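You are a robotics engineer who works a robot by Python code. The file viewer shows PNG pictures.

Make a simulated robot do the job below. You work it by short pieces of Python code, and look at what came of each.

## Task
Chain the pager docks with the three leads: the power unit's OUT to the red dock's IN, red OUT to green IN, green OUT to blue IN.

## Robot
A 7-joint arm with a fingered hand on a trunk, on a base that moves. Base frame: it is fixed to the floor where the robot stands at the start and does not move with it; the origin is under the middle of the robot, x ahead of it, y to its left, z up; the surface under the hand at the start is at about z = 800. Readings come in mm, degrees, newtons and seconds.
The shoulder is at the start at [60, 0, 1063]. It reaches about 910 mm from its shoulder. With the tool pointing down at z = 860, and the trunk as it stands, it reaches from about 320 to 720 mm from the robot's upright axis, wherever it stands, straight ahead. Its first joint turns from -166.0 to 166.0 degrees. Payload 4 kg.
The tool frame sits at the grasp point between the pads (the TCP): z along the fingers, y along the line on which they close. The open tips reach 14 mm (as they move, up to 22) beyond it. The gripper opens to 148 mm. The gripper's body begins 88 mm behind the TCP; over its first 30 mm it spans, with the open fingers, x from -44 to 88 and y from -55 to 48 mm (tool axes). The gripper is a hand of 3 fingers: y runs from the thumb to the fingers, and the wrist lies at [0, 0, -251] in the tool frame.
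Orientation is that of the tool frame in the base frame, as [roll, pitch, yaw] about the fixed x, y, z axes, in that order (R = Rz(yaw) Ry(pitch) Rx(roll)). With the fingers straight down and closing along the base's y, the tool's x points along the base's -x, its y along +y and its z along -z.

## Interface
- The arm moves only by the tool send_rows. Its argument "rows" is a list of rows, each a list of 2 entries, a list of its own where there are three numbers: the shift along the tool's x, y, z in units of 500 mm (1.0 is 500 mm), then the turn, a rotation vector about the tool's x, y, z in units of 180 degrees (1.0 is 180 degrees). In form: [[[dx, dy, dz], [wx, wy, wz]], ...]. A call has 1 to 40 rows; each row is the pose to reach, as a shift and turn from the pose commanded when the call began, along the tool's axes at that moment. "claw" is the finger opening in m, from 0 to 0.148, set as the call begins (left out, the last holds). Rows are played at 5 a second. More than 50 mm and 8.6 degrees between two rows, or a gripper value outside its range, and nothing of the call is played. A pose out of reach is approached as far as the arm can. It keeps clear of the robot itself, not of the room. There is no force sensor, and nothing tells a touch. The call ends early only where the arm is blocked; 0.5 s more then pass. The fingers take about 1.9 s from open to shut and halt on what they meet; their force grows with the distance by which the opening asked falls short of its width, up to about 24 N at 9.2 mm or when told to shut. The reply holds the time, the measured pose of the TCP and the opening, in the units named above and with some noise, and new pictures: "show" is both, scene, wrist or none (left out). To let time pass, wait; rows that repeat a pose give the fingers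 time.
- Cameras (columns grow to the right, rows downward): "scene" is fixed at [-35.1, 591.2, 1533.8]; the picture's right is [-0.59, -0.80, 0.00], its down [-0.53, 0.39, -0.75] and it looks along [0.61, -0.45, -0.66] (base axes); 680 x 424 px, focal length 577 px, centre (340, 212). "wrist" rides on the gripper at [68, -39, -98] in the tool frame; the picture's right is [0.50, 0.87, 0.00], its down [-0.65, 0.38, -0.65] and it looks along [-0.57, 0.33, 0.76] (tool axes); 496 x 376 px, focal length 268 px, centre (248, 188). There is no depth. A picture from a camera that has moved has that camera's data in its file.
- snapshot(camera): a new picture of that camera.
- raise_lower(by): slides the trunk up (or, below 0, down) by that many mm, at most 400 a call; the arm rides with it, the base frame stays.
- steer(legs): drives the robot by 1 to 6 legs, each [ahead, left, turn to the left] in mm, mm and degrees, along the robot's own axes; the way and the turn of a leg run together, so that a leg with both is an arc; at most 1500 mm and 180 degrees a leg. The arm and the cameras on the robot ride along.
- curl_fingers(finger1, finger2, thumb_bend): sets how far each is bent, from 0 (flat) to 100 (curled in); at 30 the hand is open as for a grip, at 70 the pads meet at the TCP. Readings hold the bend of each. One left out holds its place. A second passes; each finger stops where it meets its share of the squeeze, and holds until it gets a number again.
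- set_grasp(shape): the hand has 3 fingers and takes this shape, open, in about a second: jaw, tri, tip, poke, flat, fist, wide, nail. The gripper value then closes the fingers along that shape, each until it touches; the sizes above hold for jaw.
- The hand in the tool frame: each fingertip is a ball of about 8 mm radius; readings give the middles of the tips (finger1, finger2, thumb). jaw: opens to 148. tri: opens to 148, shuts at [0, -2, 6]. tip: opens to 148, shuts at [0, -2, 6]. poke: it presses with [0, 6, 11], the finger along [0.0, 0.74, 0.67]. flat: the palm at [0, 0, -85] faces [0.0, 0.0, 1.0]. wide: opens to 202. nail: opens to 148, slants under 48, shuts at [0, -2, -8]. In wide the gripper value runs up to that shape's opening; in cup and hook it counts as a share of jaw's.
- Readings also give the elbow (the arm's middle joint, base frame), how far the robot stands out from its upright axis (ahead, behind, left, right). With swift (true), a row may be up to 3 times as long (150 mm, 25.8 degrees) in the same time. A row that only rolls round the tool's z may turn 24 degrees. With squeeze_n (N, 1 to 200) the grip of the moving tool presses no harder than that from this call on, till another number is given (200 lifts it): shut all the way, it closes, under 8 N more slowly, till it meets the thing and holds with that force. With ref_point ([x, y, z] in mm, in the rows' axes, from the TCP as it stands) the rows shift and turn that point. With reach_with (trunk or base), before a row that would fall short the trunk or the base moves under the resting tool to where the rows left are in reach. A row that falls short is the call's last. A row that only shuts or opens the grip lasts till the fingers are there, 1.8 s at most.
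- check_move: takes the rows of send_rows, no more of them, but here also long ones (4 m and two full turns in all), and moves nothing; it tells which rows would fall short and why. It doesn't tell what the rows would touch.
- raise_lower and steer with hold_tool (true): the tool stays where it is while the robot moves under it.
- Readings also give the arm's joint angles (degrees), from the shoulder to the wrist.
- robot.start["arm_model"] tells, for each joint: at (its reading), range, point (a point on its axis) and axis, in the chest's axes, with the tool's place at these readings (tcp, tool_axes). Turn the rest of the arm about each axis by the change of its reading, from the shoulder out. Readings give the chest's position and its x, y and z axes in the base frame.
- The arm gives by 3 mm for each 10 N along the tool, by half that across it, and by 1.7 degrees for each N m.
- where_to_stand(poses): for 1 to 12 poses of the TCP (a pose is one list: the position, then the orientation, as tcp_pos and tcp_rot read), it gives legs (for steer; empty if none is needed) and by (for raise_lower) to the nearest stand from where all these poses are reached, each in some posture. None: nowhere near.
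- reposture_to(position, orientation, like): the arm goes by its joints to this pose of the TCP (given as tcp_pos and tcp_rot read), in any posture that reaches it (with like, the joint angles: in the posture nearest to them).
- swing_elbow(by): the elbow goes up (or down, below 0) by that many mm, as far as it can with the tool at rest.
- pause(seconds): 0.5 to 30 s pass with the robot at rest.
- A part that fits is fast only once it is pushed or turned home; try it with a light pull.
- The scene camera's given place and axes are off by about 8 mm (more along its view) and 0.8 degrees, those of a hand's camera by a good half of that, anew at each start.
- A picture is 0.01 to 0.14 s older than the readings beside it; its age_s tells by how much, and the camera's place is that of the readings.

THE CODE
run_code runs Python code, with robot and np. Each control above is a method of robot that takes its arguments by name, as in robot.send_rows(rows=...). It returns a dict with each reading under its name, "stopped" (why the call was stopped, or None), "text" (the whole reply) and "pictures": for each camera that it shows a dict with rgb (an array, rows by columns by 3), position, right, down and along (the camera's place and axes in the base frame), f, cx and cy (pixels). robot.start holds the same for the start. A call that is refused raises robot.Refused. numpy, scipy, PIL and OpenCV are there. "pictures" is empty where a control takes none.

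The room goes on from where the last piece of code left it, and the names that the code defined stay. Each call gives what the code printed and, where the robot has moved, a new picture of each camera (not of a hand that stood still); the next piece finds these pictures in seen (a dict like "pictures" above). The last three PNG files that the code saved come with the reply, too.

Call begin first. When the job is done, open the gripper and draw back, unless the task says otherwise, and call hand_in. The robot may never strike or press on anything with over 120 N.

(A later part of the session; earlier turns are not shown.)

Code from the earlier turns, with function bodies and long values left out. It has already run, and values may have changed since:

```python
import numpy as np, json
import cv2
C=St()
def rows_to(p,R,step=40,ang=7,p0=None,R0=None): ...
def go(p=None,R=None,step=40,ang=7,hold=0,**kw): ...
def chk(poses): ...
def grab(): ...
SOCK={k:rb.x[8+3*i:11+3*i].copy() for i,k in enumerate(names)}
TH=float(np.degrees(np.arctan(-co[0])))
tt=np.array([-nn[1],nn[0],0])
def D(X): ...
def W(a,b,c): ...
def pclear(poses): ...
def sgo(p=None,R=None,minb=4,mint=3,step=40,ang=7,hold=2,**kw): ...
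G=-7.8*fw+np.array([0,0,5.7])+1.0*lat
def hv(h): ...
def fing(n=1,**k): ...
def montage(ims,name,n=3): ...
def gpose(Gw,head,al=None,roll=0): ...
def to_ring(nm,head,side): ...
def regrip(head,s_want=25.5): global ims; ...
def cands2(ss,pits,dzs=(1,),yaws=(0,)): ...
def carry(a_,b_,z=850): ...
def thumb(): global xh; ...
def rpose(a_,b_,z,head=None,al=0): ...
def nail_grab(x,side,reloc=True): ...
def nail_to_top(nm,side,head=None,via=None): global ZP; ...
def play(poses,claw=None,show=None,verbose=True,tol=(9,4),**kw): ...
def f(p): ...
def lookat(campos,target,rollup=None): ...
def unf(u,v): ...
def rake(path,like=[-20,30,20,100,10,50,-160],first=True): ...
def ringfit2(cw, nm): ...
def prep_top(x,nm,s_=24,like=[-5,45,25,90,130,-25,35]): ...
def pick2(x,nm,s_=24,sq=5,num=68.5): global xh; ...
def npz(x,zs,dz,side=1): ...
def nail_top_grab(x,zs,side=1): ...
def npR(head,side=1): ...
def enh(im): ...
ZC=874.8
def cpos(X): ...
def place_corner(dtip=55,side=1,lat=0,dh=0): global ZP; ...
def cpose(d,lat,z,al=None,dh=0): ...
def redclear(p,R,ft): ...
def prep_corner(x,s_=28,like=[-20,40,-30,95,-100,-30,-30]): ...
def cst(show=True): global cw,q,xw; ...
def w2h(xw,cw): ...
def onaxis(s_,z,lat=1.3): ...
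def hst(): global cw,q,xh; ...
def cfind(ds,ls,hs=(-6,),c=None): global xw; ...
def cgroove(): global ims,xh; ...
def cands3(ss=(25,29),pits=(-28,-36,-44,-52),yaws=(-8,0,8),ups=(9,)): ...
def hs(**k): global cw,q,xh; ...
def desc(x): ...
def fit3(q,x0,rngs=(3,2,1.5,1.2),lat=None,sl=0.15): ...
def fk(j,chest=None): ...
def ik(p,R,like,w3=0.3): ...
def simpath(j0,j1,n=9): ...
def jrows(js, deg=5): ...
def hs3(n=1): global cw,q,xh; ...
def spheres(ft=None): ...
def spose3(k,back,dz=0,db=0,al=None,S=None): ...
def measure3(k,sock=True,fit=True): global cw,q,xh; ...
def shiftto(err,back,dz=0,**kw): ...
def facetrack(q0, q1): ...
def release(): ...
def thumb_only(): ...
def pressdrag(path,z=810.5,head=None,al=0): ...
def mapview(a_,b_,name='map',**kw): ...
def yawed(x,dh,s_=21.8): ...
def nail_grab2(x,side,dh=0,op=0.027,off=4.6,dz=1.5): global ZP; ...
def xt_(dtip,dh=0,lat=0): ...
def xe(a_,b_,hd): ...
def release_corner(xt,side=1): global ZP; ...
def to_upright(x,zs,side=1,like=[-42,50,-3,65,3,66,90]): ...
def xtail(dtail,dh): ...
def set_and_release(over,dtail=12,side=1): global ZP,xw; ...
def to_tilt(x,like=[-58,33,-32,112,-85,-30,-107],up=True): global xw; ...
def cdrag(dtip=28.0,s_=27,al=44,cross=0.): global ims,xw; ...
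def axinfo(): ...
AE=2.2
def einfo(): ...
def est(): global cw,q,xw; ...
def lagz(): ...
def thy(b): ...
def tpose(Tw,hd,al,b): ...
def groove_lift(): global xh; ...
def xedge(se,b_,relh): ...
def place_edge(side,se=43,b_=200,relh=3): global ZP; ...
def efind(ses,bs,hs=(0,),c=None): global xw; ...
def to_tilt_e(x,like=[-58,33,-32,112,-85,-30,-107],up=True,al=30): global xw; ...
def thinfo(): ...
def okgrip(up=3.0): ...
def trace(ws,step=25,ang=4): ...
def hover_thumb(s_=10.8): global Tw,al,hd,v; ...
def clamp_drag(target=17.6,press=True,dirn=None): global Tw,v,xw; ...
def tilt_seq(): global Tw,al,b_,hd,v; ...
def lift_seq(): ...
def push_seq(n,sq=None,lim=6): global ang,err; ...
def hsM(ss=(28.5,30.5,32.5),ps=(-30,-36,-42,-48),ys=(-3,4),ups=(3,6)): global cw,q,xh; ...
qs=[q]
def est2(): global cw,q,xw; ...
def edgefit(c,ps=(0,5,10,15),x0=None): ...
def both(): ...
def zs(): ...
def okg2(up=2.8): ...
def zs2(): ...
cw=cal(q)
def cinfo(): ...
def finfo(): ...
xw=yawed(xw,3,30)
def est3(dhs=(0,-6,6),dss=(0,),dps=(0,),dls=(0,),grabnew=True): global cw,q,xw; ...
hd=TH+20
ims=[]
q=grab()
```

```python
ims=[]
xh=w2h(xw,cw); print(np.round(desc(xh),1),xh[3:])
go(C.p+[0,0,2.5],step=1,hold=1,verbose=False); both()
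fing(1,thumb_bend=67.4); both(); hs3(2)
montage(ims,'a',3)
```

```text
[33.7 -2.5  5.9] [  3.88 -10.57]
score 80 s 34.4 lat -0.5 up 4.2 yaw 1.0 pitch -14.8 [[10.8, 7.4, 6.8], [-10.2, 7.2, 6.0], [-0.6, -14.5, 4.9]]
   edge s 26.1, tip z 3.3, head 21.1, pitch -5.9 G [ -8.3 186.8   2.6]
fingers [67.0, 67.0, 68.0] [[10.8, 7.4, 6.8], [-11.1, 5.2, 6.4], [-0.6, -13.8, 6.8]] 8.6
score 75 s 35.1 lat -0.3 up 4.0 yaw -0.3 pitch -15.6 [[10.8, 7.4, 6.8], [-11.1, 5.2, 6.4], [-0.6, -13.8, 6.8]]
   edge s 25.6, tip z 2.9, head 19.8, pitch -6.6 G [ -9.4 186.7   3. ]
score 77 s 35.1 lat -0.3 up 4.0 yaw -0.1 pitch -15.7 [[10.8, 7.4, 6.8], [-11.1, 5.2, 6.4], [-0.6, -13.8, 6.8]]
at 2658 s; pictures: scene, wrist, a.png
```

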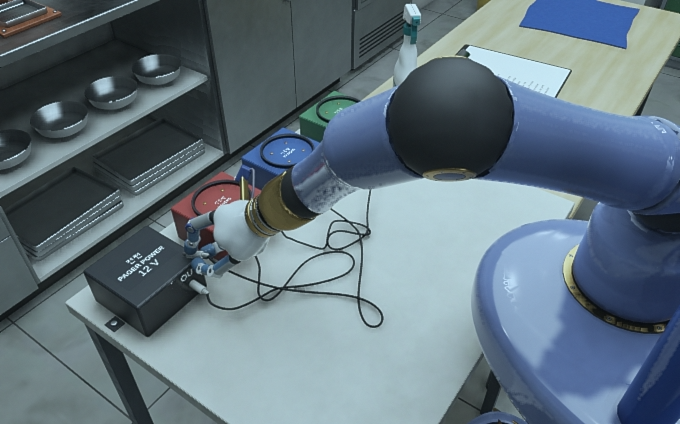

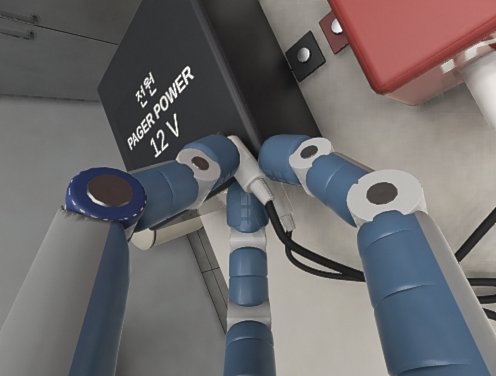

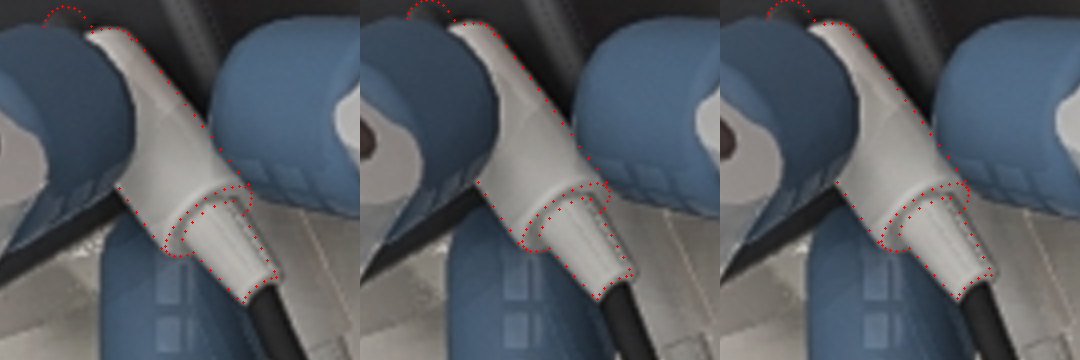

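```python
ims=[]
go(C.p+[0,0,2.5],step=1,hold=1,verbose=False); zs2()
fing(1,thumb_bend=68.2); zs2(); hs3(2)
ims[2]=cv2.resize(ims[2],(420,420))
montage(ims,'a',3)
```

```text
[[11.3, 8.0, 6.7], [-10.5, 7.2, 6.8], [0.0, -15.0, 6.0]] [ -9.4 186.6   5.4]
fingers [67.0, 67.0, 69.0] [[10.0, 8.2, 7.0], [-12.0, 6.3, 7.0], [0.4, -13.2, 6.9]] 8.9
[[8.7, 8.7, 7.0], [-11.6, 6.2, 8.1], [0.4, -13.2, 6.9]] [ -9.8 186.5   5.8]
score 88 s 33.3 lat 0.1 up 4.6 yaw -5.3 pitch -21.2 [[8.7, 8.7, 7.0], [-11.6, 6.2, 8.1], [0.4, -13.2, 6.9]]
at 2662 s; pictures: scene, wrist, a.png
```

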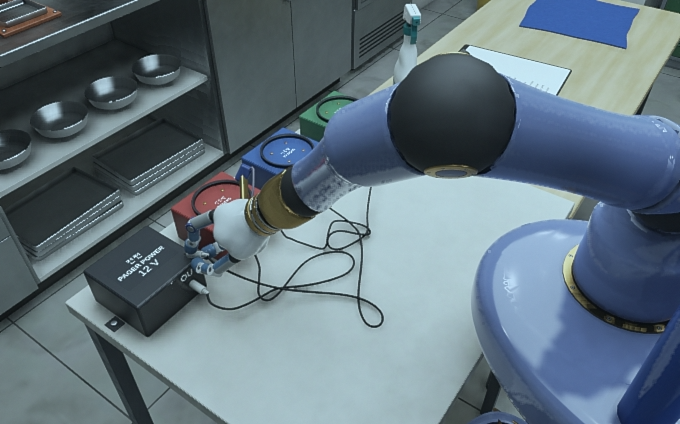

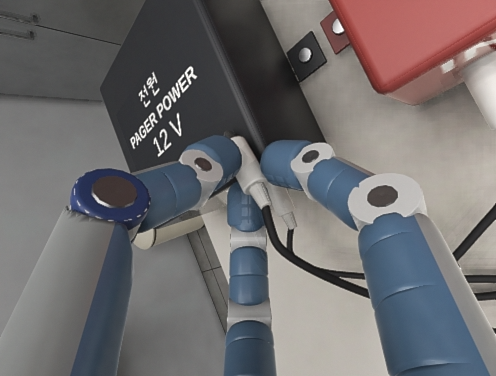

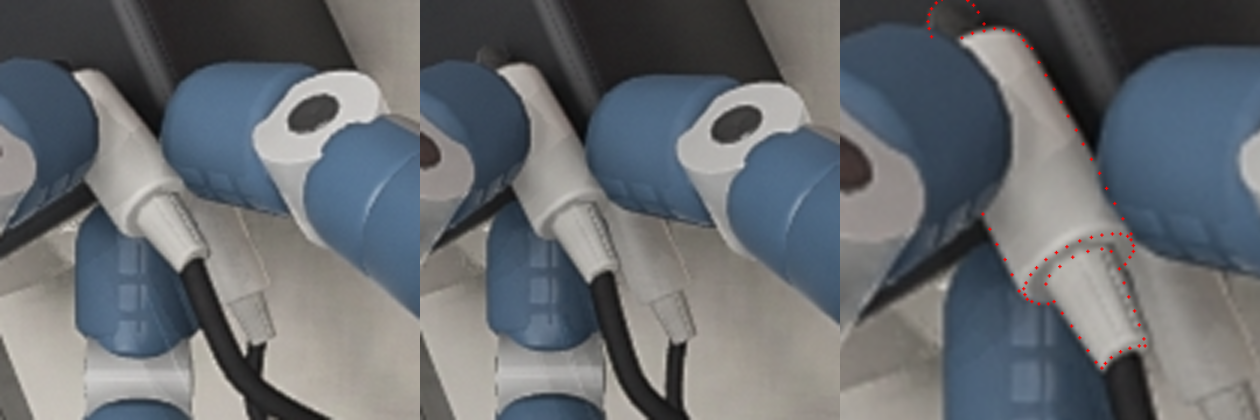

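```python
ims=[]
go(C.p+[0,0,2.5],step=1,hold=1,verbose=False); hs3(2); both()
if desc(xh)[0]<35 and desc(xh)[2]>2.5:
    go(C.p+[0,0,2.5],step=1,hold=1,verbose=False); hs3(2); both()
montage(ims[1::2],'a',2)
```

```text
score 87 s 32.0 lat 0.4 up 4.7 yaw -4.7 pitch -26.9 [[7.7, 10.9, 6.7], [-11.9, 8.1, 6.5], [0.0, -12.3, 6.1]]
score 86 s 32.7 lat 0.6 up 5.4 yaw -4.0 pitch -29.9 [[7.1, 11.3, 6.9], [-11.6, 6.0, 6.9], [-0.4, -12.9, 6.4]]
   edge s 23.0, tip z 1.2, head 16.3, pitch -21.1 G [-10.3 186.1   7.9]
score 68 s 32.5 lat 0.7 up 3.8 yaw -3.7 pitch -35.7 [[5.7, 12.5, 6.1], [-10.6, 7.5, 6.7], [-0.4, -10.7, 6.4]]
score 69 s 32.4 lat 0.7 up 3.8 yaw -3.8 pitch -35.7 [[5.7, 12.5, 6.1], [-10.6, 7.5, 6.7], [-0.4, -10.7, 6.4]]
   edge s 23.3, tip z -0.6, head 16.7, pitch -26.8 G [ -9.2 187.2  10.6]
at 2666 s; pictures: scene, wrist, a.png
```

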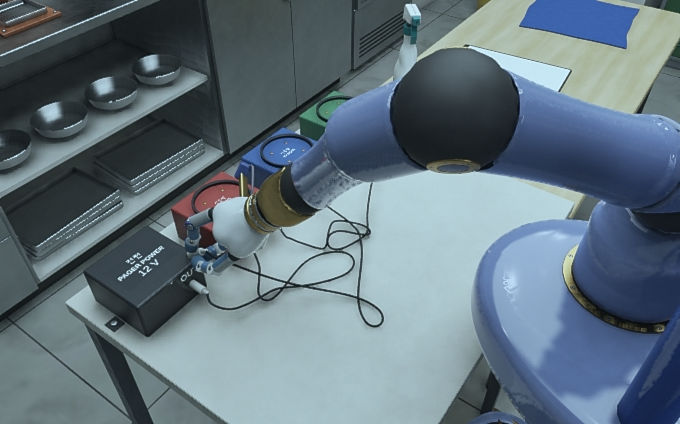

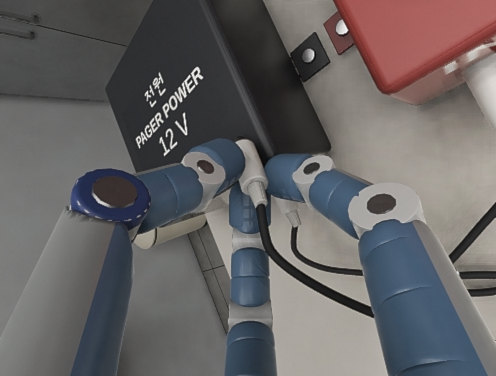

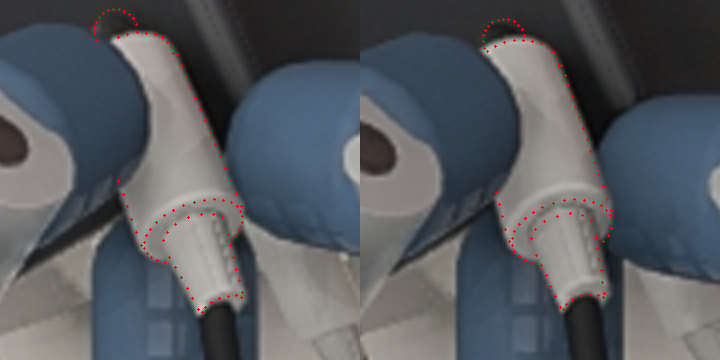

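```python
try:
    for q_ in qs[:3]: print(q_['r']['fingertips'],q_['r']['bend'])
    ims=[cv2.resize(qs[0]['rgb'][125:225,200:300],(500,500),interpolation=cv2.INTER_CUBIC)]
except Exception as e: print(e); ims=[]
q=grab(); print(q['r']['fingertips'],q['r']['bend']); ims.append(cv2.resize(q['rgb'][125:225,200:300],(500,500),interpolation=cv2.INTER_CUBIC))
montage(ims,'a',2)
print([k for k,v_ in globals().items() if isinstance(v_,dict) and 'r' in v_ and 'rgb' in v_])
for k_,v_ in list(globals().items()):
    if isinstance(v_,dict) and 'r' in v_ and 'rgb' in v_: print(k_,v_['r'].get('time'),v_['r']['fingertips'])
```

```text
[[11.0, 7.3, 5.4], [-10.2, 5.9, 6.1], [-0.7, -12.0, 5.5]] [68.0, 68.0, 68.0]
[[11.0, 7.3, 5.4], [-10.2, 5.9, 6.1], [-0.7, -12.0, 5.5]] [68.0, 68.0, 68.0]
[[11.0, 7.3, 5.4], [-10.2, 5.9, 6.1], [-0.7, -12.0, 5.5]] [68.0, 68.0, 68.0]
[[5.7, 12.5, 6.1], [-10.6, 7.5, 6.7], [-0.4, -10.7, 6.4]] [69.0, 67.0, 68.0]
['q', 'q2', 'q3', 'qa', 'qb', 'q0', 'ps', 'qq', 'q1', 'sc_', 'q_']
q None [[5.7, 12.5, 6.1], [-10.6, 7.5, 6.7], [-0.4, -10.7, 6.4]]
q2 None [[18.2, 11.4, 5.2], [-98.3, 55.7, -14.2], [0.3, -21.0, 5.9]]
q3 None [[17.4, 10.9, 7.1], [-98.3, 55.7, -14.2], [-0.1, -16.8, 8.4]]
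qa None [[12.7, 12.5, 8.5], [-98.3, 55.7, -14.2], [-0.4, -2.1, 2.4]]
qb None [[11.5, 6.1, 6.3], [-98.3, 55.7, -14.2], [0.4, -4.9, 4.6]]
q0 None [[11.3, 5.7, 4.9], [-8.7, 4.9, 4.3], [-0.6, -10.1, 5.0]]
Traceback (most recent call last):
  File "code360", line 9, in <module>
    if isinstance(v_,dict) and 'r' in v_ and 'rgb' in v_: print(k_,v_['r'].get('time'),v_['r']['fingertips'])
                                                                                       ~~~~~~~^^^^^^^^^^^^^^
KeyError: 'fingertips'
at 2667 s; pictures: scene, wrist, a.png
```

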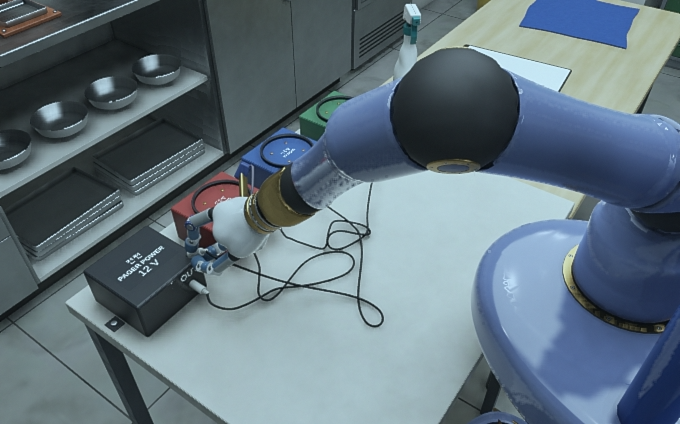

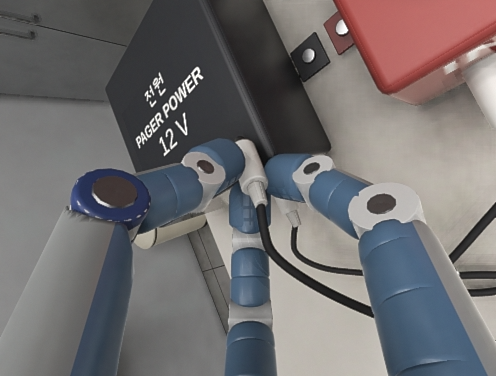

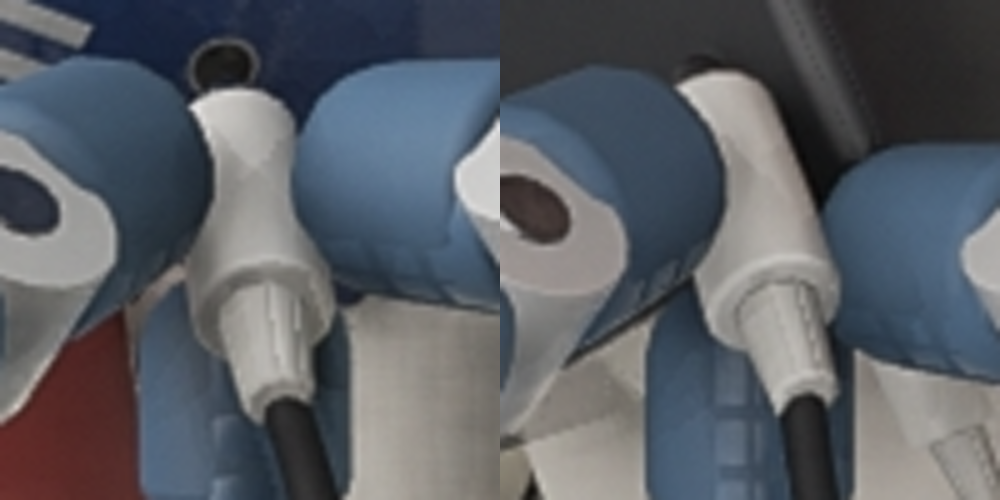

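```python
ims=[]
go(C.p+[0,0,2.5]+hv(hd)*1.0,step=1,hold=1,verbose=False); hs3(2); both()
if desc(xh)[0]<35:
    go(C.p+[0,0,4]+hv(hd)*3,step=1.2,hold=1,verbose=False); hs3(2); both()
montage(ims[1::2],'a',2)
```

```text
score 71 s 32.7 lat 0.7 up 3.9 yaw 1.0 pitch -40.6 [[5.7, 12.5, 6.1], [-10.6, 7.5, 6.7], [-0.4, -10.7, 6.4]]
score 78 s 32.7 lat 0.7 up 3.7 yaw 0.9 pitch -39.8 [[5.7, 12.5, 6.1], [-10.6, 7.5, 6.7], [-0.4, -10.7, 6.4]]
   edge s 24.6, tip z -2.0, head 20.8, pitch -30.9 G [ -8.  188.2  11.6]
score 81 s 32.6 lat 0.7 up 3.7 yaw 1.0 pitch -39.8 [[5.7, 12.5, 6.1], [-10.6, 7.5, 6.7], [-0.4, -10.7, 6.4]]
score 79 s 32.6 lat 0.7 up 3.7 yaw 1.0 pitch -39.8 [[5.7, 12.5, 6.1], [-10.6, 7.5, 6.7], [-0.4, -10.7, 6.4]]
   edge s 27.4, tip z 3.6, head 21.0, pitch -31.0 G [ -5.7 189.5  17.2]
at 2670 s; pictures: scene, wrist, a.png
```

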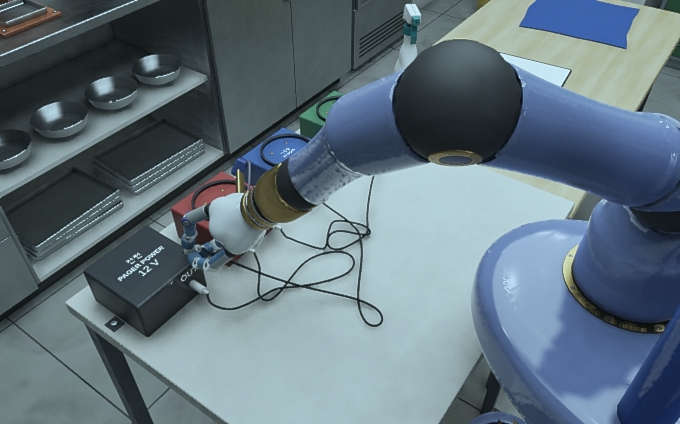

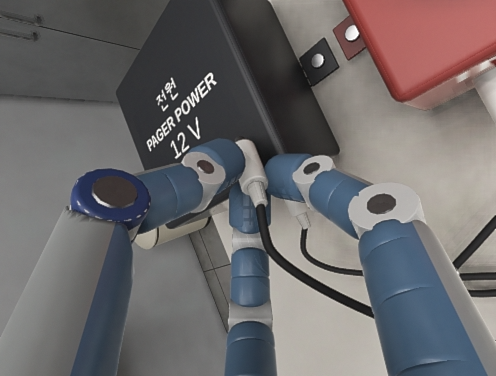

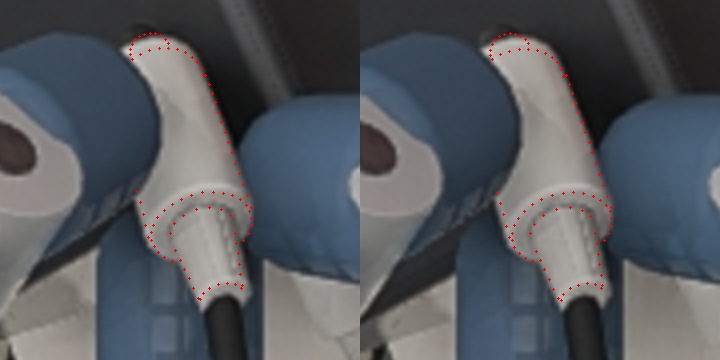

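```python
ims=[]
go(C.p+[0,0,6]+hv(hd)*8,step=2,hold=0,verbose=False); go(C.p+[0,0,2]+hv(hd)*26+tt*8,step=3,hold=1,verbose=False)
hsM(ss=(29,31,33),ps=(-26,-31,-36),ys=(-7,0),ups=(5,7)); print(q['r']['fingertips'],D(C.p+C.R@G)-[AE,183.8,ZC],q['r']['joint angles'])
montage(ims,'a',2)
```

```text
score 80 s 32.7 lat 0.7 up 3.9 yaw -5.0 pitch -34.8
score 80 s 32.5 lat 0.7 up 3.9 yaw -5.4 pitch -34.4
score 77 s 32.6 lat 0.7 up 3.8 yaw -5.0 pitch -34.5
score 77 s 32.6 lat 0.7 up 3.9 yaw -5.4 pitch -34.0
[[5.7, 12.5, 6.1], [-10.6, 7.5, 6.7], [-0.4, -10.7, 6.4]] [27.03 23.48 25.43] [-75.1, 57.1, -43.0, 103.7, -40.4, -26.7, -110.7]
at 2674 s; pictures: scene, wrist, a.png
```

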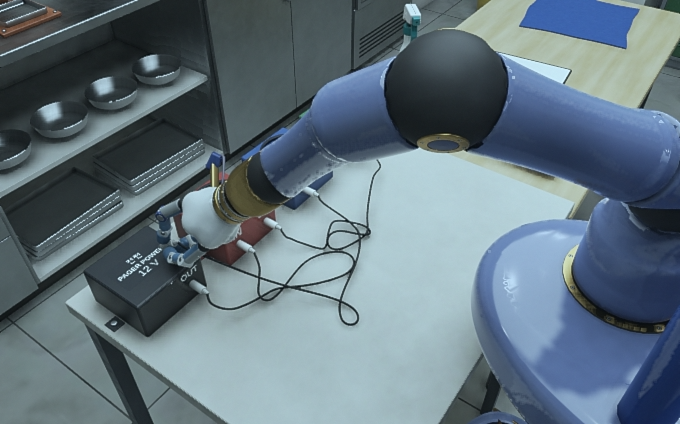

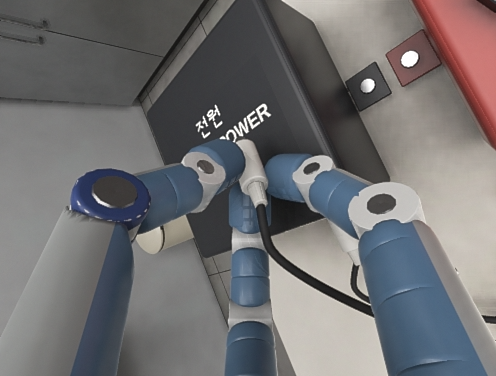

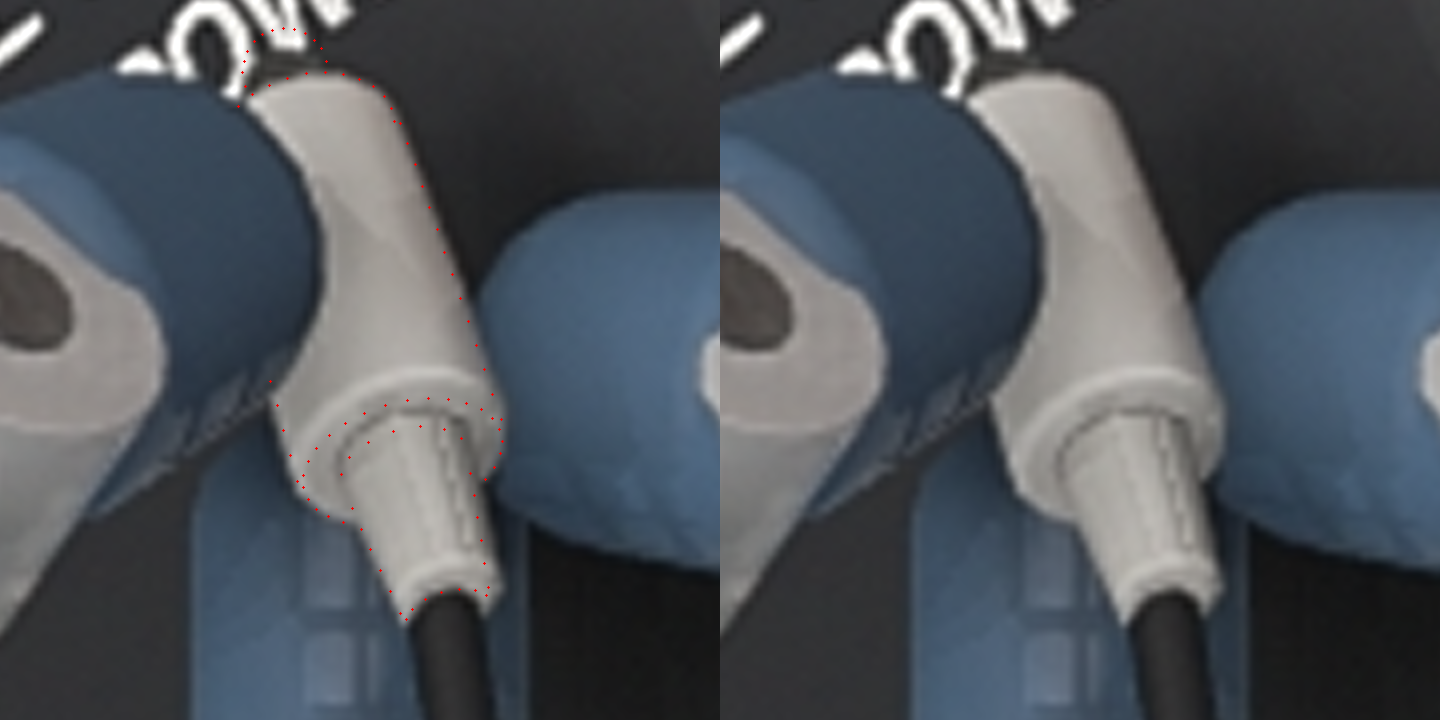

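```python
ims=[]
def z3():
    global q
    q=grab(); print(q['r']['fingertips'],q['r']['bend']); ims.append(cv2.resize(q['rgb'][125:225,200:300],(400,400),interpolation=cv2.INTER_CUBIC))
go(C.p-[0,0,3],step=1.5,hold=0,verbose=False); z3()
go(claw=0,squeeze_n=5,hold=4,verbose=False); z3()
robot.pause(seconds=1.0); z3()
montage(ims,'a',3)
```

```text
[[5.7, 12.5, 6.1], [-10.6, 7.5, 6.7], [-0.4, -10.7, 6.4]] [69.0, 67.0, 68.0]
[[5.6, 10.0, 4.9], [-10.2, 5.1, 6.2], [0.6, -13.4, 6.1]] [69.0, 69.0, 68.0]
[[4.1, 11.1, 4.6], [-9.7, 4.0, 5.8], [0.0, -12.0, 5.8]] [70.0, 68.0, 68.0]
at 2678 s; pictures: scene, wrist, a.png
```

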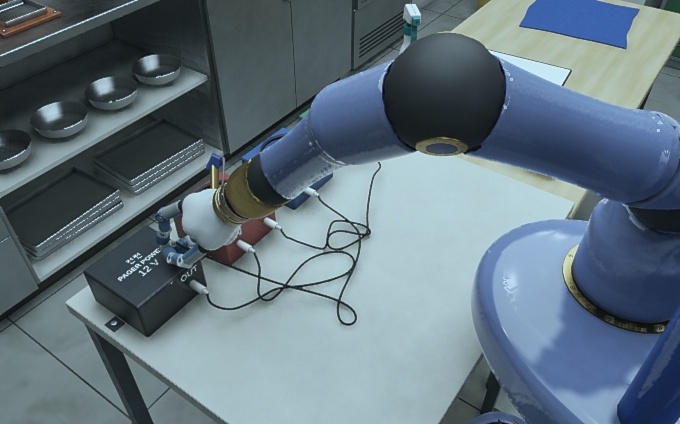

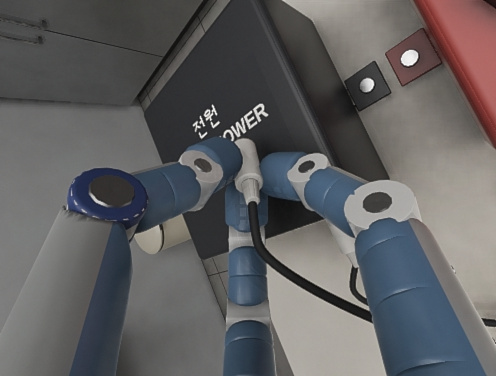

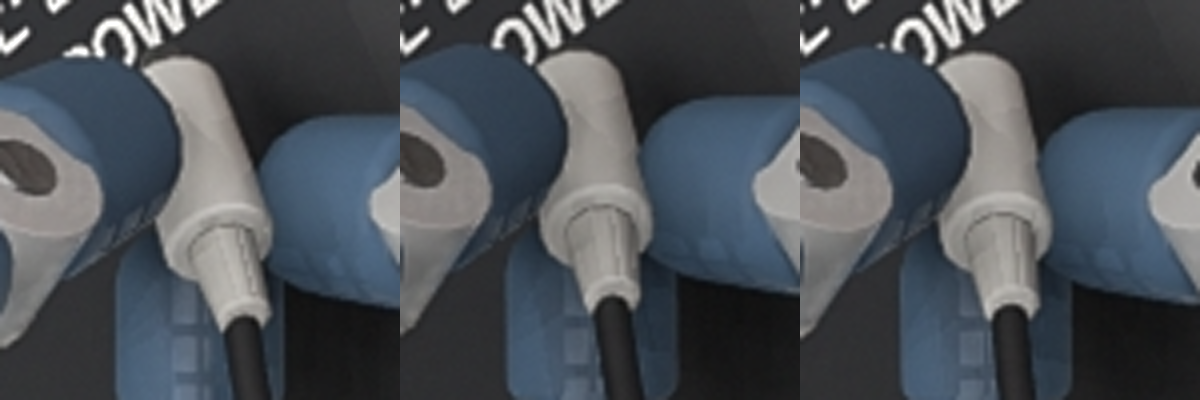

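```python
ims=[]
z3(); robot.pause(seconds=5.0); z3(); robot.pause(seconds=8.0); z3()
montage(ims,'a',3)
```

```text
[[4.1, 11.1, 4.6], [-9.7, 4.0, 5.8], [0.0, -12.0, 5.8]] [70.0, 68.0, 68.0]
[[5.0, 11.5, 5.8], [-9.7, 4.6, 5.4], [0.0, -12.0, 5.8]] [69.0, 69.0, 68.0]
[[5.0, 11.5, 5.8], [-9.7, 4.6, 5.4], [0.0, -12.0, 5.8]] [70.0, 68.0, 68.0]
at 2692 s; pictures: scene, wrist, a.png
```

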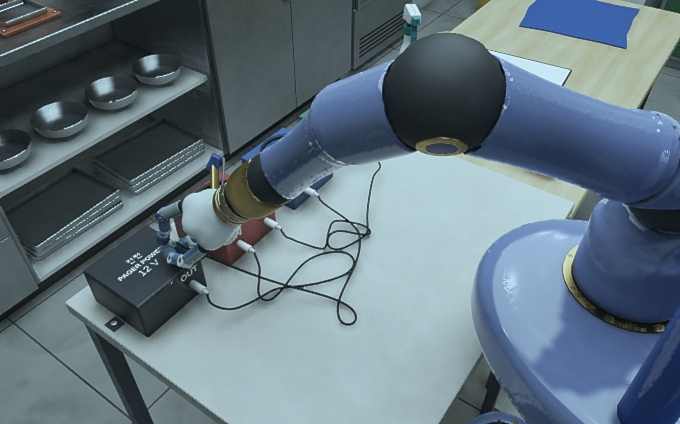

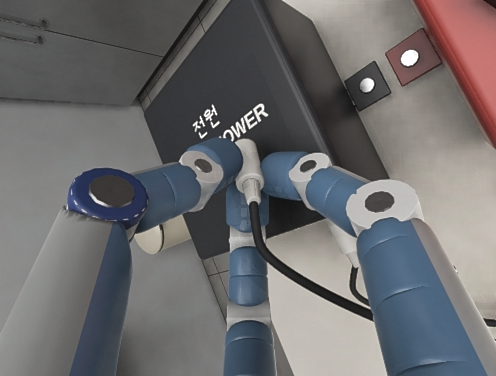

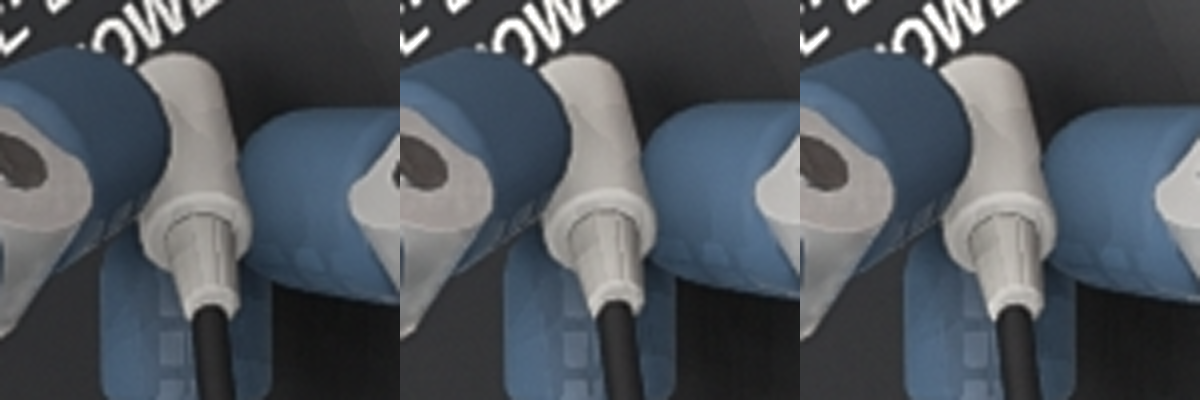

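```python
_fit3=fit3
def circ(ft):
    P=np.array(ft)[:,:2]; A=2*(P[1:]-P[0]); b=(P[1:]**2).sum(1)-(P[0]**2).sum(); c=np.linalg.solve(A,b); return c,np.linalg.norm(P[0]-c)
LAT=[-1.5]
def fit3(q,x0,rngs=(3,2,1.5,1.2),lat=None,sl=0.15): return _fit3(q,x0,rngs,LAT[0] if lat is None else lat,sl)
print(circ(q['r']['fingertips']))
for l_ in (0.,-1.0,-2.0):
    LAT[0]=l_; ims=[]; hsM(ss=(30,32.5),ps=(-34,-40,-46),ys=(-6,0),ups=(6,8)); print()
LAT[0]=-1.3; ims=[]; hsM(ss=(30,32.5),ps=(-34,-40,-46),ys=(-6,0),ups=(6,8))
montage(ims,'a',2)
```

```text
(array([ 1.44, -0.02]), np.float64(12.061791976438803))
score 79 s 31.6 lat 0.0 up 6.5 yaw -5.6 pitch -41.6
score 78 s 31.6 lat -0.0 up 6.5 yaw -5.2 pitch -41.9
score 78 s 31.7 lat 0.0 up 6.5 yaw -5.5 pitch -41.7
score 77 s 31.7 lat 0.0 up 6.5 yaw -5.4 pitch -41.7

score 78 s 30.9 lat -1.0 up 7.5 yaw -1.9 pitch -44.4
score 75 s 31.6 lat -1.0 up 7.3 yaw 0.6 pitch -45.0
score 75 s 31.5 lat -1.0 up 7.4 yaw 0.3 pitch -45.1
score 74 s 31.5 lat -1.0 up 7.4 yaw 0.4 pitch -45.1

score 82 s 29.9 lat -2.0 up 8.2 yaw 1.2 pitch -45.4
score 80 s 29.5 lat -2.0 up 8.2 yaw -0.2 pitch -44.9
score 79 s 29.9 lat -2.0 up 8.1 yaw 1.5 pitch -45.5
score 79 s 29.9 lat -2.0 up 8.1 yaw 1.5 pitch -45.5

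score 79 s 30.4 lat -1.3 up 7.7 yaw -2.0 pitch -44.4
score 79 s 30.6 lat -1.3 up 7.3 yaw -1.0 pitch -43.4
score 77 s 31.0 lat -1.3 up 7.6 yaw 0.7 pitch -45.2
score 77 s 31.0 lat -1.3 up 7.6 yaw 0.6 pitch -45.2
at 2693 s; pictures: scene, wrist, a.png
```

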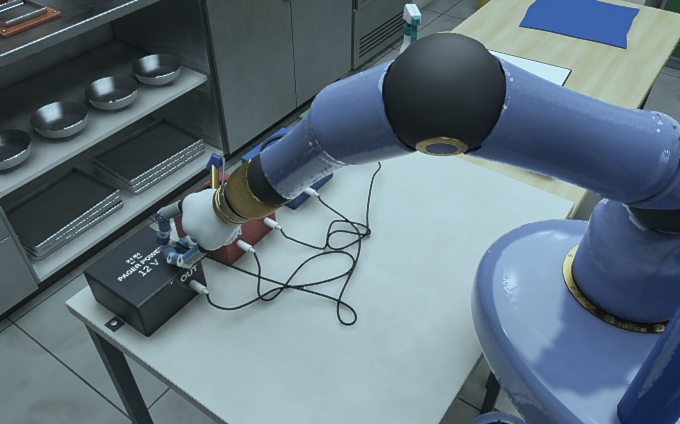

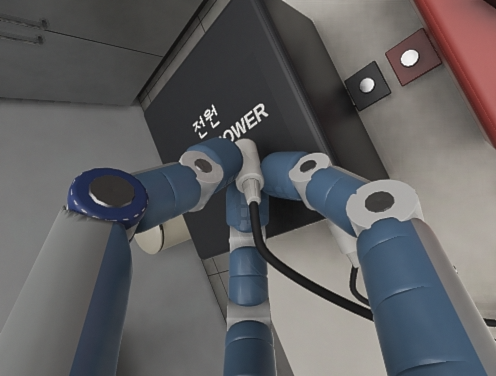

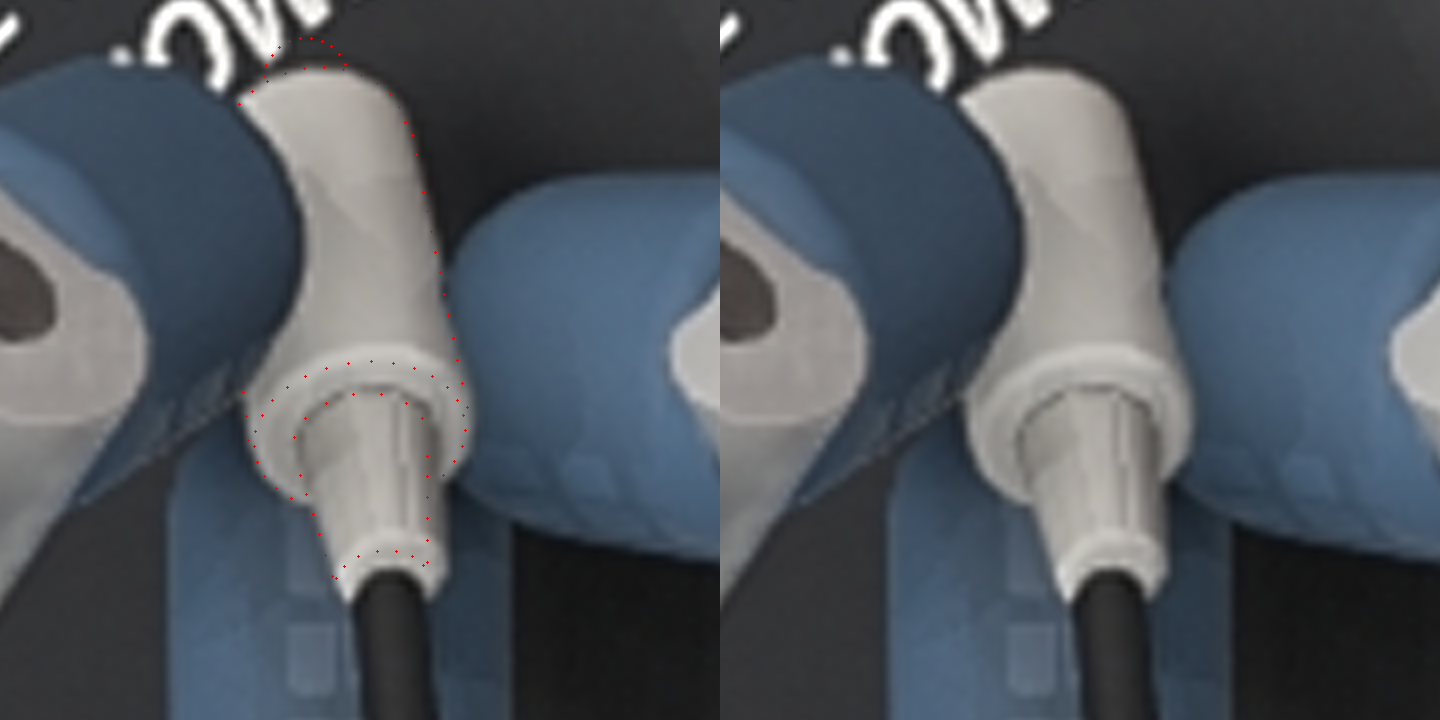

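```python
k='gO'; AH=min(80,38-xh[4]-1); print(AH,D(C.p+C.R@G),hd-TH)
ws=[gpose(W(0,200,917),TH+12,56),gpose(W(-55,150,917),TH,68),gpose(W(-78,40,905),TH,70),gpose(W(-82,-160,890),TH,70),gpose(W(-85,-290,885),TH,74),spose3(k,48,dz=22),spose3(k,30,dz=2),spose3(k,-9)]
trace(ws,step=60,ang=8)
p0,R0=C.p,C.R
for w in ws:
    print(np.round(D(w[0])),pclear(rows_to(*w,10,3,p0,R0))); p0,R0=w
chk(ws)
```

```text
80 [ 29.23 207.28 897.23] 20.0
[ -79.   56.  -43.  109.  -20.  -28. -125.] 0.0 | [ -83.   56.  -43.  114.   -3.  -30. -136.] 0.0 | 
[ -87.   57.  -43.  120.   10.  -35. -143.] 0.0 | [ -90.   59.  -43.  124.   21.  -40. -146.] 0.0 | [ -94.   61.  -43.  128.   31.  -43. -146.] 0.0 | 
[ -90.   64.  -43.  134.   25.  -54. -139.] 0.0 | [ -84.   68.  -43.  140.   20.  -65. -133.] 0.0 | 
[ -74.   70.  -43.  141.   13.  -75. -132.] 0.0 | [ -63.   71.  -43.  142.    7.  -83. -134.] 0.0 | [ -52.   72.  -43.  140.   -1.  -90. -137.] 0.0 | [ -40.   72.  -43.  137.   -9.  -94. -141.] 0.0 | 
[ -31.   72.  -43.  133.  -15.  -97. -144.] 0.0 | [ -22.   73.  -43.  128.  -20.  -99. -145.] 0.0 | [ -14.   74.  -43.  123.  -25. -100. -146.] 0.0 | 
[  -9.   85.  -43.  110.  -19. -106. -144.] 0.0 | 
[ -10.   89.  -43.  106.  -15. -104. -142.] 0.0 | 
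[ -11.   89.  -43.  100.  -14.  -97. -140.] 0.0 | 
[ -0. 200. 927.] ((np.float64(14.3), 'f30-box0'), (np.float64(89.3), 'f30'))
[-57. 150. 926.] ((np.float64(30.6), 'f30-box0'), (np.float64(104.5), 'f30'))
[-81.  40. 914.] ((np.float64(56.8), 'f30-box1'), (np.float64(91.8), 'f150'))
[ -85. -160.  899.] ((np.float64(70.7), 'f270-box2'), (np.float64(76.8), 'f150'))
[ -88. -290.  894.] ((np.float64(70.9), 'f270-box2'), (np.float64(68.6), 'f150'))
[ -83. -325.  863.] ((np.float64(66.0), 'f270-box3'), (np.float64(31.4), 'palm'))
[ -65. -325.  843.] ((np.float64(48.0), 'f270-box3'), (np.float64(11.4), 'palm'))
[ -26. -325.  841.] ((np.float64(9.0), 'f270-box3'), (np.float64(9.4), 'palm'))
every row is in reach
fingertips at the last pose, as now bent (base frame): [[746.0, -98.0, 829.0], [743.0, -83.0, 835.0], [749.0, -91.0, 852.0]]
at 2693 s; pictures: scene, wrist
```

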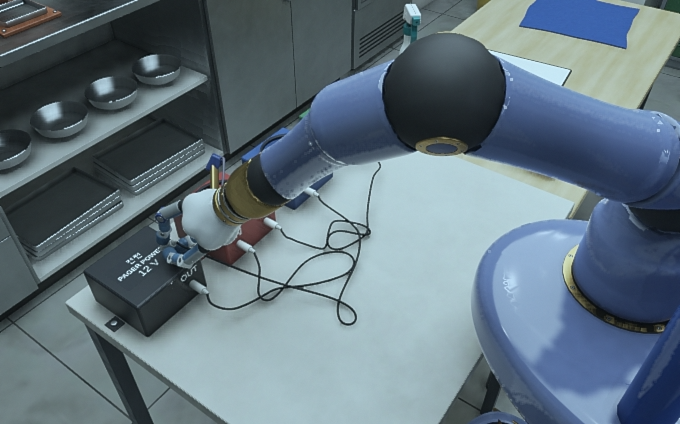

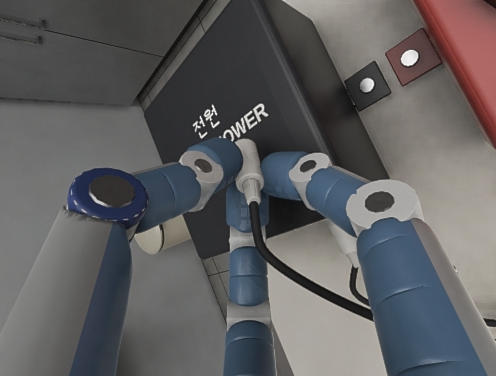

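```python
ims=[]
go(*ws[0],step=5,ang=2,hold=0,verbose=False); hs3(1)
r=go(*ws[1],step=8,ang=2.5,hold=1,verbose=False); hs3(1); print(r['joint angles'])
montage(ims,'a',2)
```

```text
score 83 s 30.3 lat -1.3 up 7.5 yaw -3.3 pitch -43.9 [[5.0, 11.5, 5.8], [-9.7, 4.6, 5.4], [0.0, -12.0, 5.8]]
score 88 s 30.3 lat -1.3 up 7.4 yaw -2.0 pitch -45.7 [[5.0, 11.5, 5.8], [-9.7, 4.6, 5.4], [0.0, -12.0, 5.8]]
[-108.5, 78.1, -59.5, 127.6, 16.0, -34.1, -113.9]
at 2698 s; pictures: scene, wrist, a.png
```

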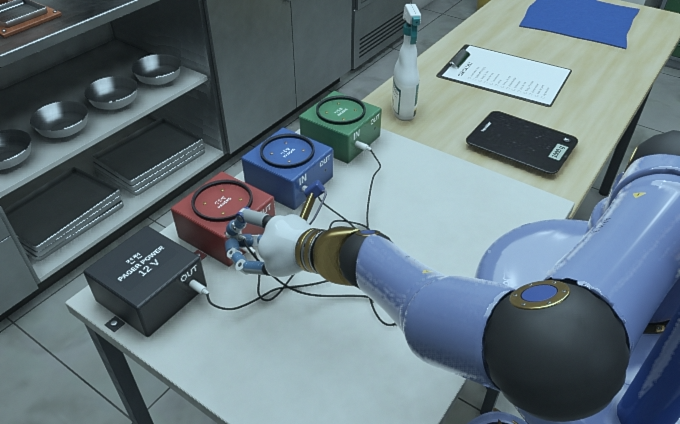

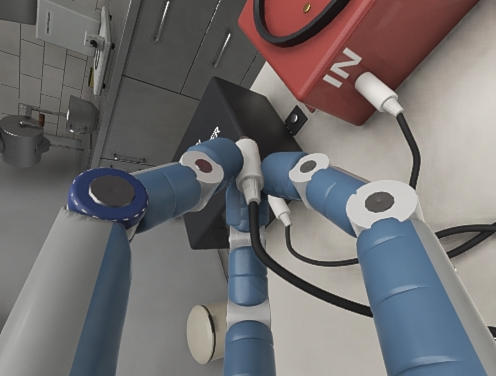

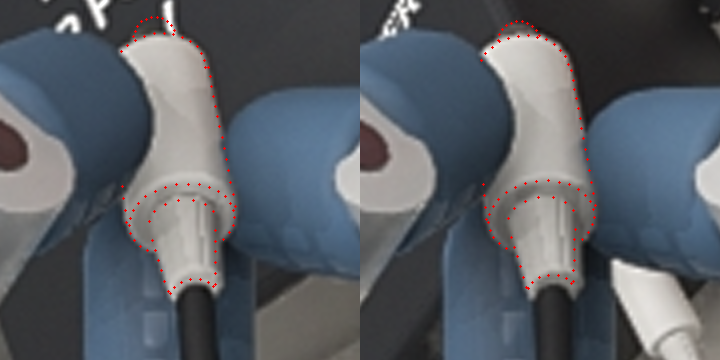

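```python
ims=[]
print(C.last['elbow'])
r=go(*ws[2],step=10,ang=2.5,hold=0,verbose=False); hs3(1); print(r['joint angles'],r['elbow'])
r=go(*gpose(W(-80,-70,897),TH,70),step=10,ang=2.5,hold=0,verbose=False); hs3(1); print(r['joint angles'],r['elbow'])
montage(ims,'a',2)
```

```text
[65.6, 328.2, 1193.3]
score 84 s 30.2 lat -1.3 up 7.4 yaw -2.8 pitch -46.4 [[4.2, 11.2, 4.9], [-9.7, 4.6, 5.4], [0.0, -12.0, 5.8]]
[-98.2, 85.4, -54.8, 138.9, 16.5, -58.2, -109.0] [125.3, 339.7, 1156.4]
score 82 s 30.7 lat -1.3 up 7.2 yaw -3.8 pitch -45.4 [[5.1, 11.2, 5.2], [-9.7, 4.6, 5.4], [0.0, -12.0, 5.8]]
[-80.5, 95.5, -57.1, 140.9, 11.6, -79.8, -103.1] [227.3, 323.9, 1096.0]
at 2704 s; pictures: scene, wrist, a.png
```

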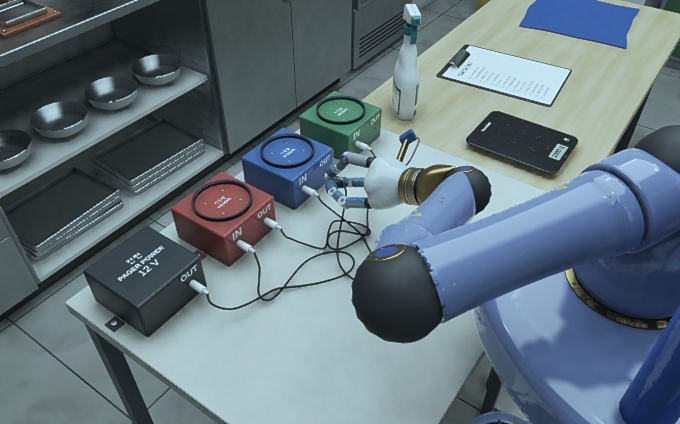

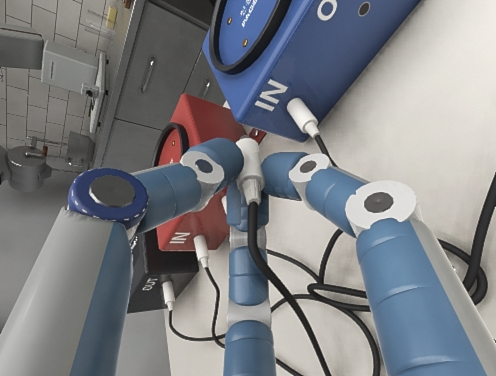

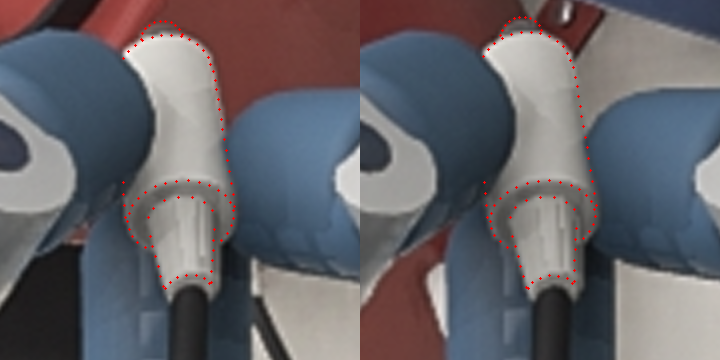

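```python
trace(ws[3:],step=70,ang=8); chk(ws[3:])
r=go(*ws[3],step=10,ang=2.5,hold=0,verbose=False); print(r['joint angles'],r['elbow'])
ims=[]; hs3(1)
r=go(*gpose(W(-84,-230,890),TH,72),step=10,ang=2.5,hold=0,verbose=False); hs3(1); print(r['joint angles'],r['elbow'])
montage(ims,'a',2)
```

```text
[ -69.   95.  -57.  139.    9.  -89. -107.] 0.0 | [ -57.   93.  -57.  136.    4.  -95. -113.] 0.0 | 
[ -42.   92.  -57.  130.   -2. -103. -119.] 0.0 | [ -27.   91.  -57.  122.   -8. -106. -125.] 0.0 | 
[ -21.  101.  -57.  109.    2. -109. -122.] 0.0 | 
[ -22.  104.  -57.  105.    5. -105. -121.] 0.0 | 
[ -22.  103.  -57.   99.    3.  -98. -122.] 0.0 | 
every row is in reach
fingertips at the last pose, as now bent (base frame): [[746.0, -97.0, 829.0], [743.0, -83.0, 835.0], [749.0, -91.0, 852.0]]
[-63.9, 104.3, -61.5, 136.6, 9.7, -93.7, -100.1] [312.5, 276.8, 1051.2]
score 76 s 30.6 lat -1.3 up 7.1 yaw -5.0 pitch -45.5 [[3.2, 10.7, 4.9], [-9.7, 4.6, 5.4], [0.0, -12.0, 5.8]]
score 74 s 30.7 lat -1.3 up 7.1 yaw -5.0 pitch -45.8 [[3.2, 10.7, 4.9], [-9.7, 4.6, 5.4], [0.0, -12.0, 5.8]]
[-46.9, 103.1, -62.9, 129.9, 6.4, -102.8, -106.4] [390.1, 213.9, 1056.1]
at 2710 s; pictures: scene, wrist, a.png
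```

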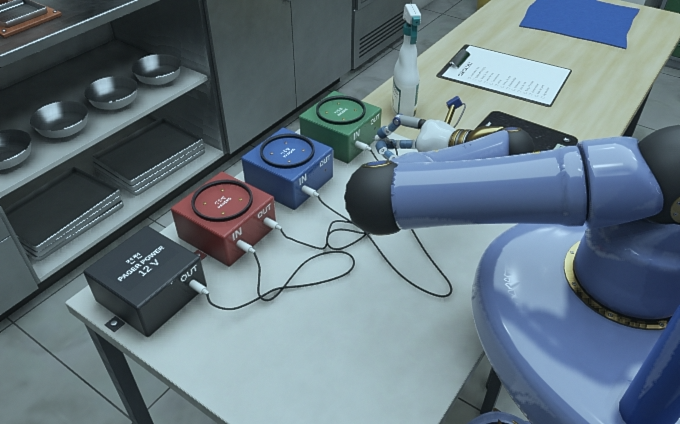

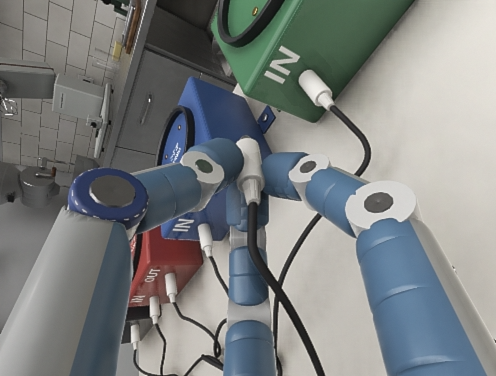

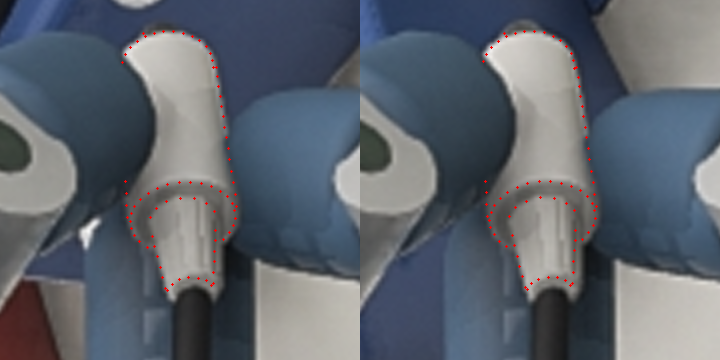

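```python
sc_=seen['scene']
def bp(u,v_,z):
    d=np.array(sc_['along'])+np.array(sc_['right'])*(u-sc_['cx'])/sc_['f']+np.array(sc_['down'])*(v_-sc_['cy'])/sc_['f']; P=np.array(sc_['position']); return P+d*(z-P[2])/d[2]
for z in (780,820):
    print(z,[np.round(D(bp(u,v_,z)))[:2].tolist() for u,v_ in ((466,143),(493,111),(578,141),(556,175))])
print('white table right edge',[np.round(D(bp(u,v_,800)))[:2].tolist() for u,v_ in ((383,128),(574,202))])
for w in (spose3(k,48,dz=22),spose3(k,30,dz=2),spose3(k,-9)):
    print(np.round(D(w[0]+w[1]@[0,0,-251])),np.round(D(w[0]+w[1]@[72,-42,-102])))
```

```text
780 [[-148.0, -499.0], [-142.0, -666.0], [-357.0, -655.0], [-359.0, -500.0]]
820 [[-169.0, -443.0], [-163.0, -600.0], [-367.0, -590.0], [-369.0, -443.0]]
white table right edge [[26.0, -417.0], [-423.0, -406.0]]
[-330. -341.  908.] [-172. -403.  924.]
[-312. -341.  888.] [-154. -403.  904.]
[-273. -341.  886.] [-115. -403.  902.]
at 2710 s; pictures: none, as the robot has not moved
```

```python
ims=[]
r=go(*ws[4],step=10,ang=2.5,hold=0,verbose=False); hs3(1); print(r['joint angles'],r['elbow'])
r=sgo(*spose3(k,48,dz=18),step=7,ang=2,hold=1); print(r['joint angles'],r['elbow'])
C.Sfix=SOCK[k].copy(); ims=[]; err,ang=measure3(k)
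montage(ims,'a',1)
```

```text
score 83 s 30.5 lat -1.3 up 7.2 yaw -4.3 pitch -46.1 [[3.2, 10.7, 4.9], [-9.7, 4.6, 5.4], [0.0, -12.0, 5.8]]
[-34.6, 104.0, -64.6, 121.9, 4.2, -107.0, -109.3] [427.3, 153.1, 1051.8]
clear (np.float64(66.2), 'f270-box3') (np.float64(28.9), 'palm')
t 2713.4 tcp [686.8, -111.7, 859.0] [-100.1, -0.1, -68.3] err [-0.72  0.48 -1.89] [-0.13  0.06  0.13] gap 5.8 bend [69.0, 69.0, 68.0]
[-23.1, 106.9, -60.8, 108.1, 7.0, -110.0, -116.8] [445.2, 95.1, 1035.2]
tip-sock [-48.69   2.8   17.53] ang [-0.47 -6.59] | s,lat,up [30.9 -1.3  8. ] [ -5.27 -48.31] 66 | Sfix [ 1.38 -3.06  0.07] 25.0 lag [-1.1  1.1 -0.9] [[6.5, 9.6, 5.2], [-9.2, 3.7, 4.9], [-0.3, -12.8, 7.8]]
at 2714 s; pictures: scene, wrist, a.png
```

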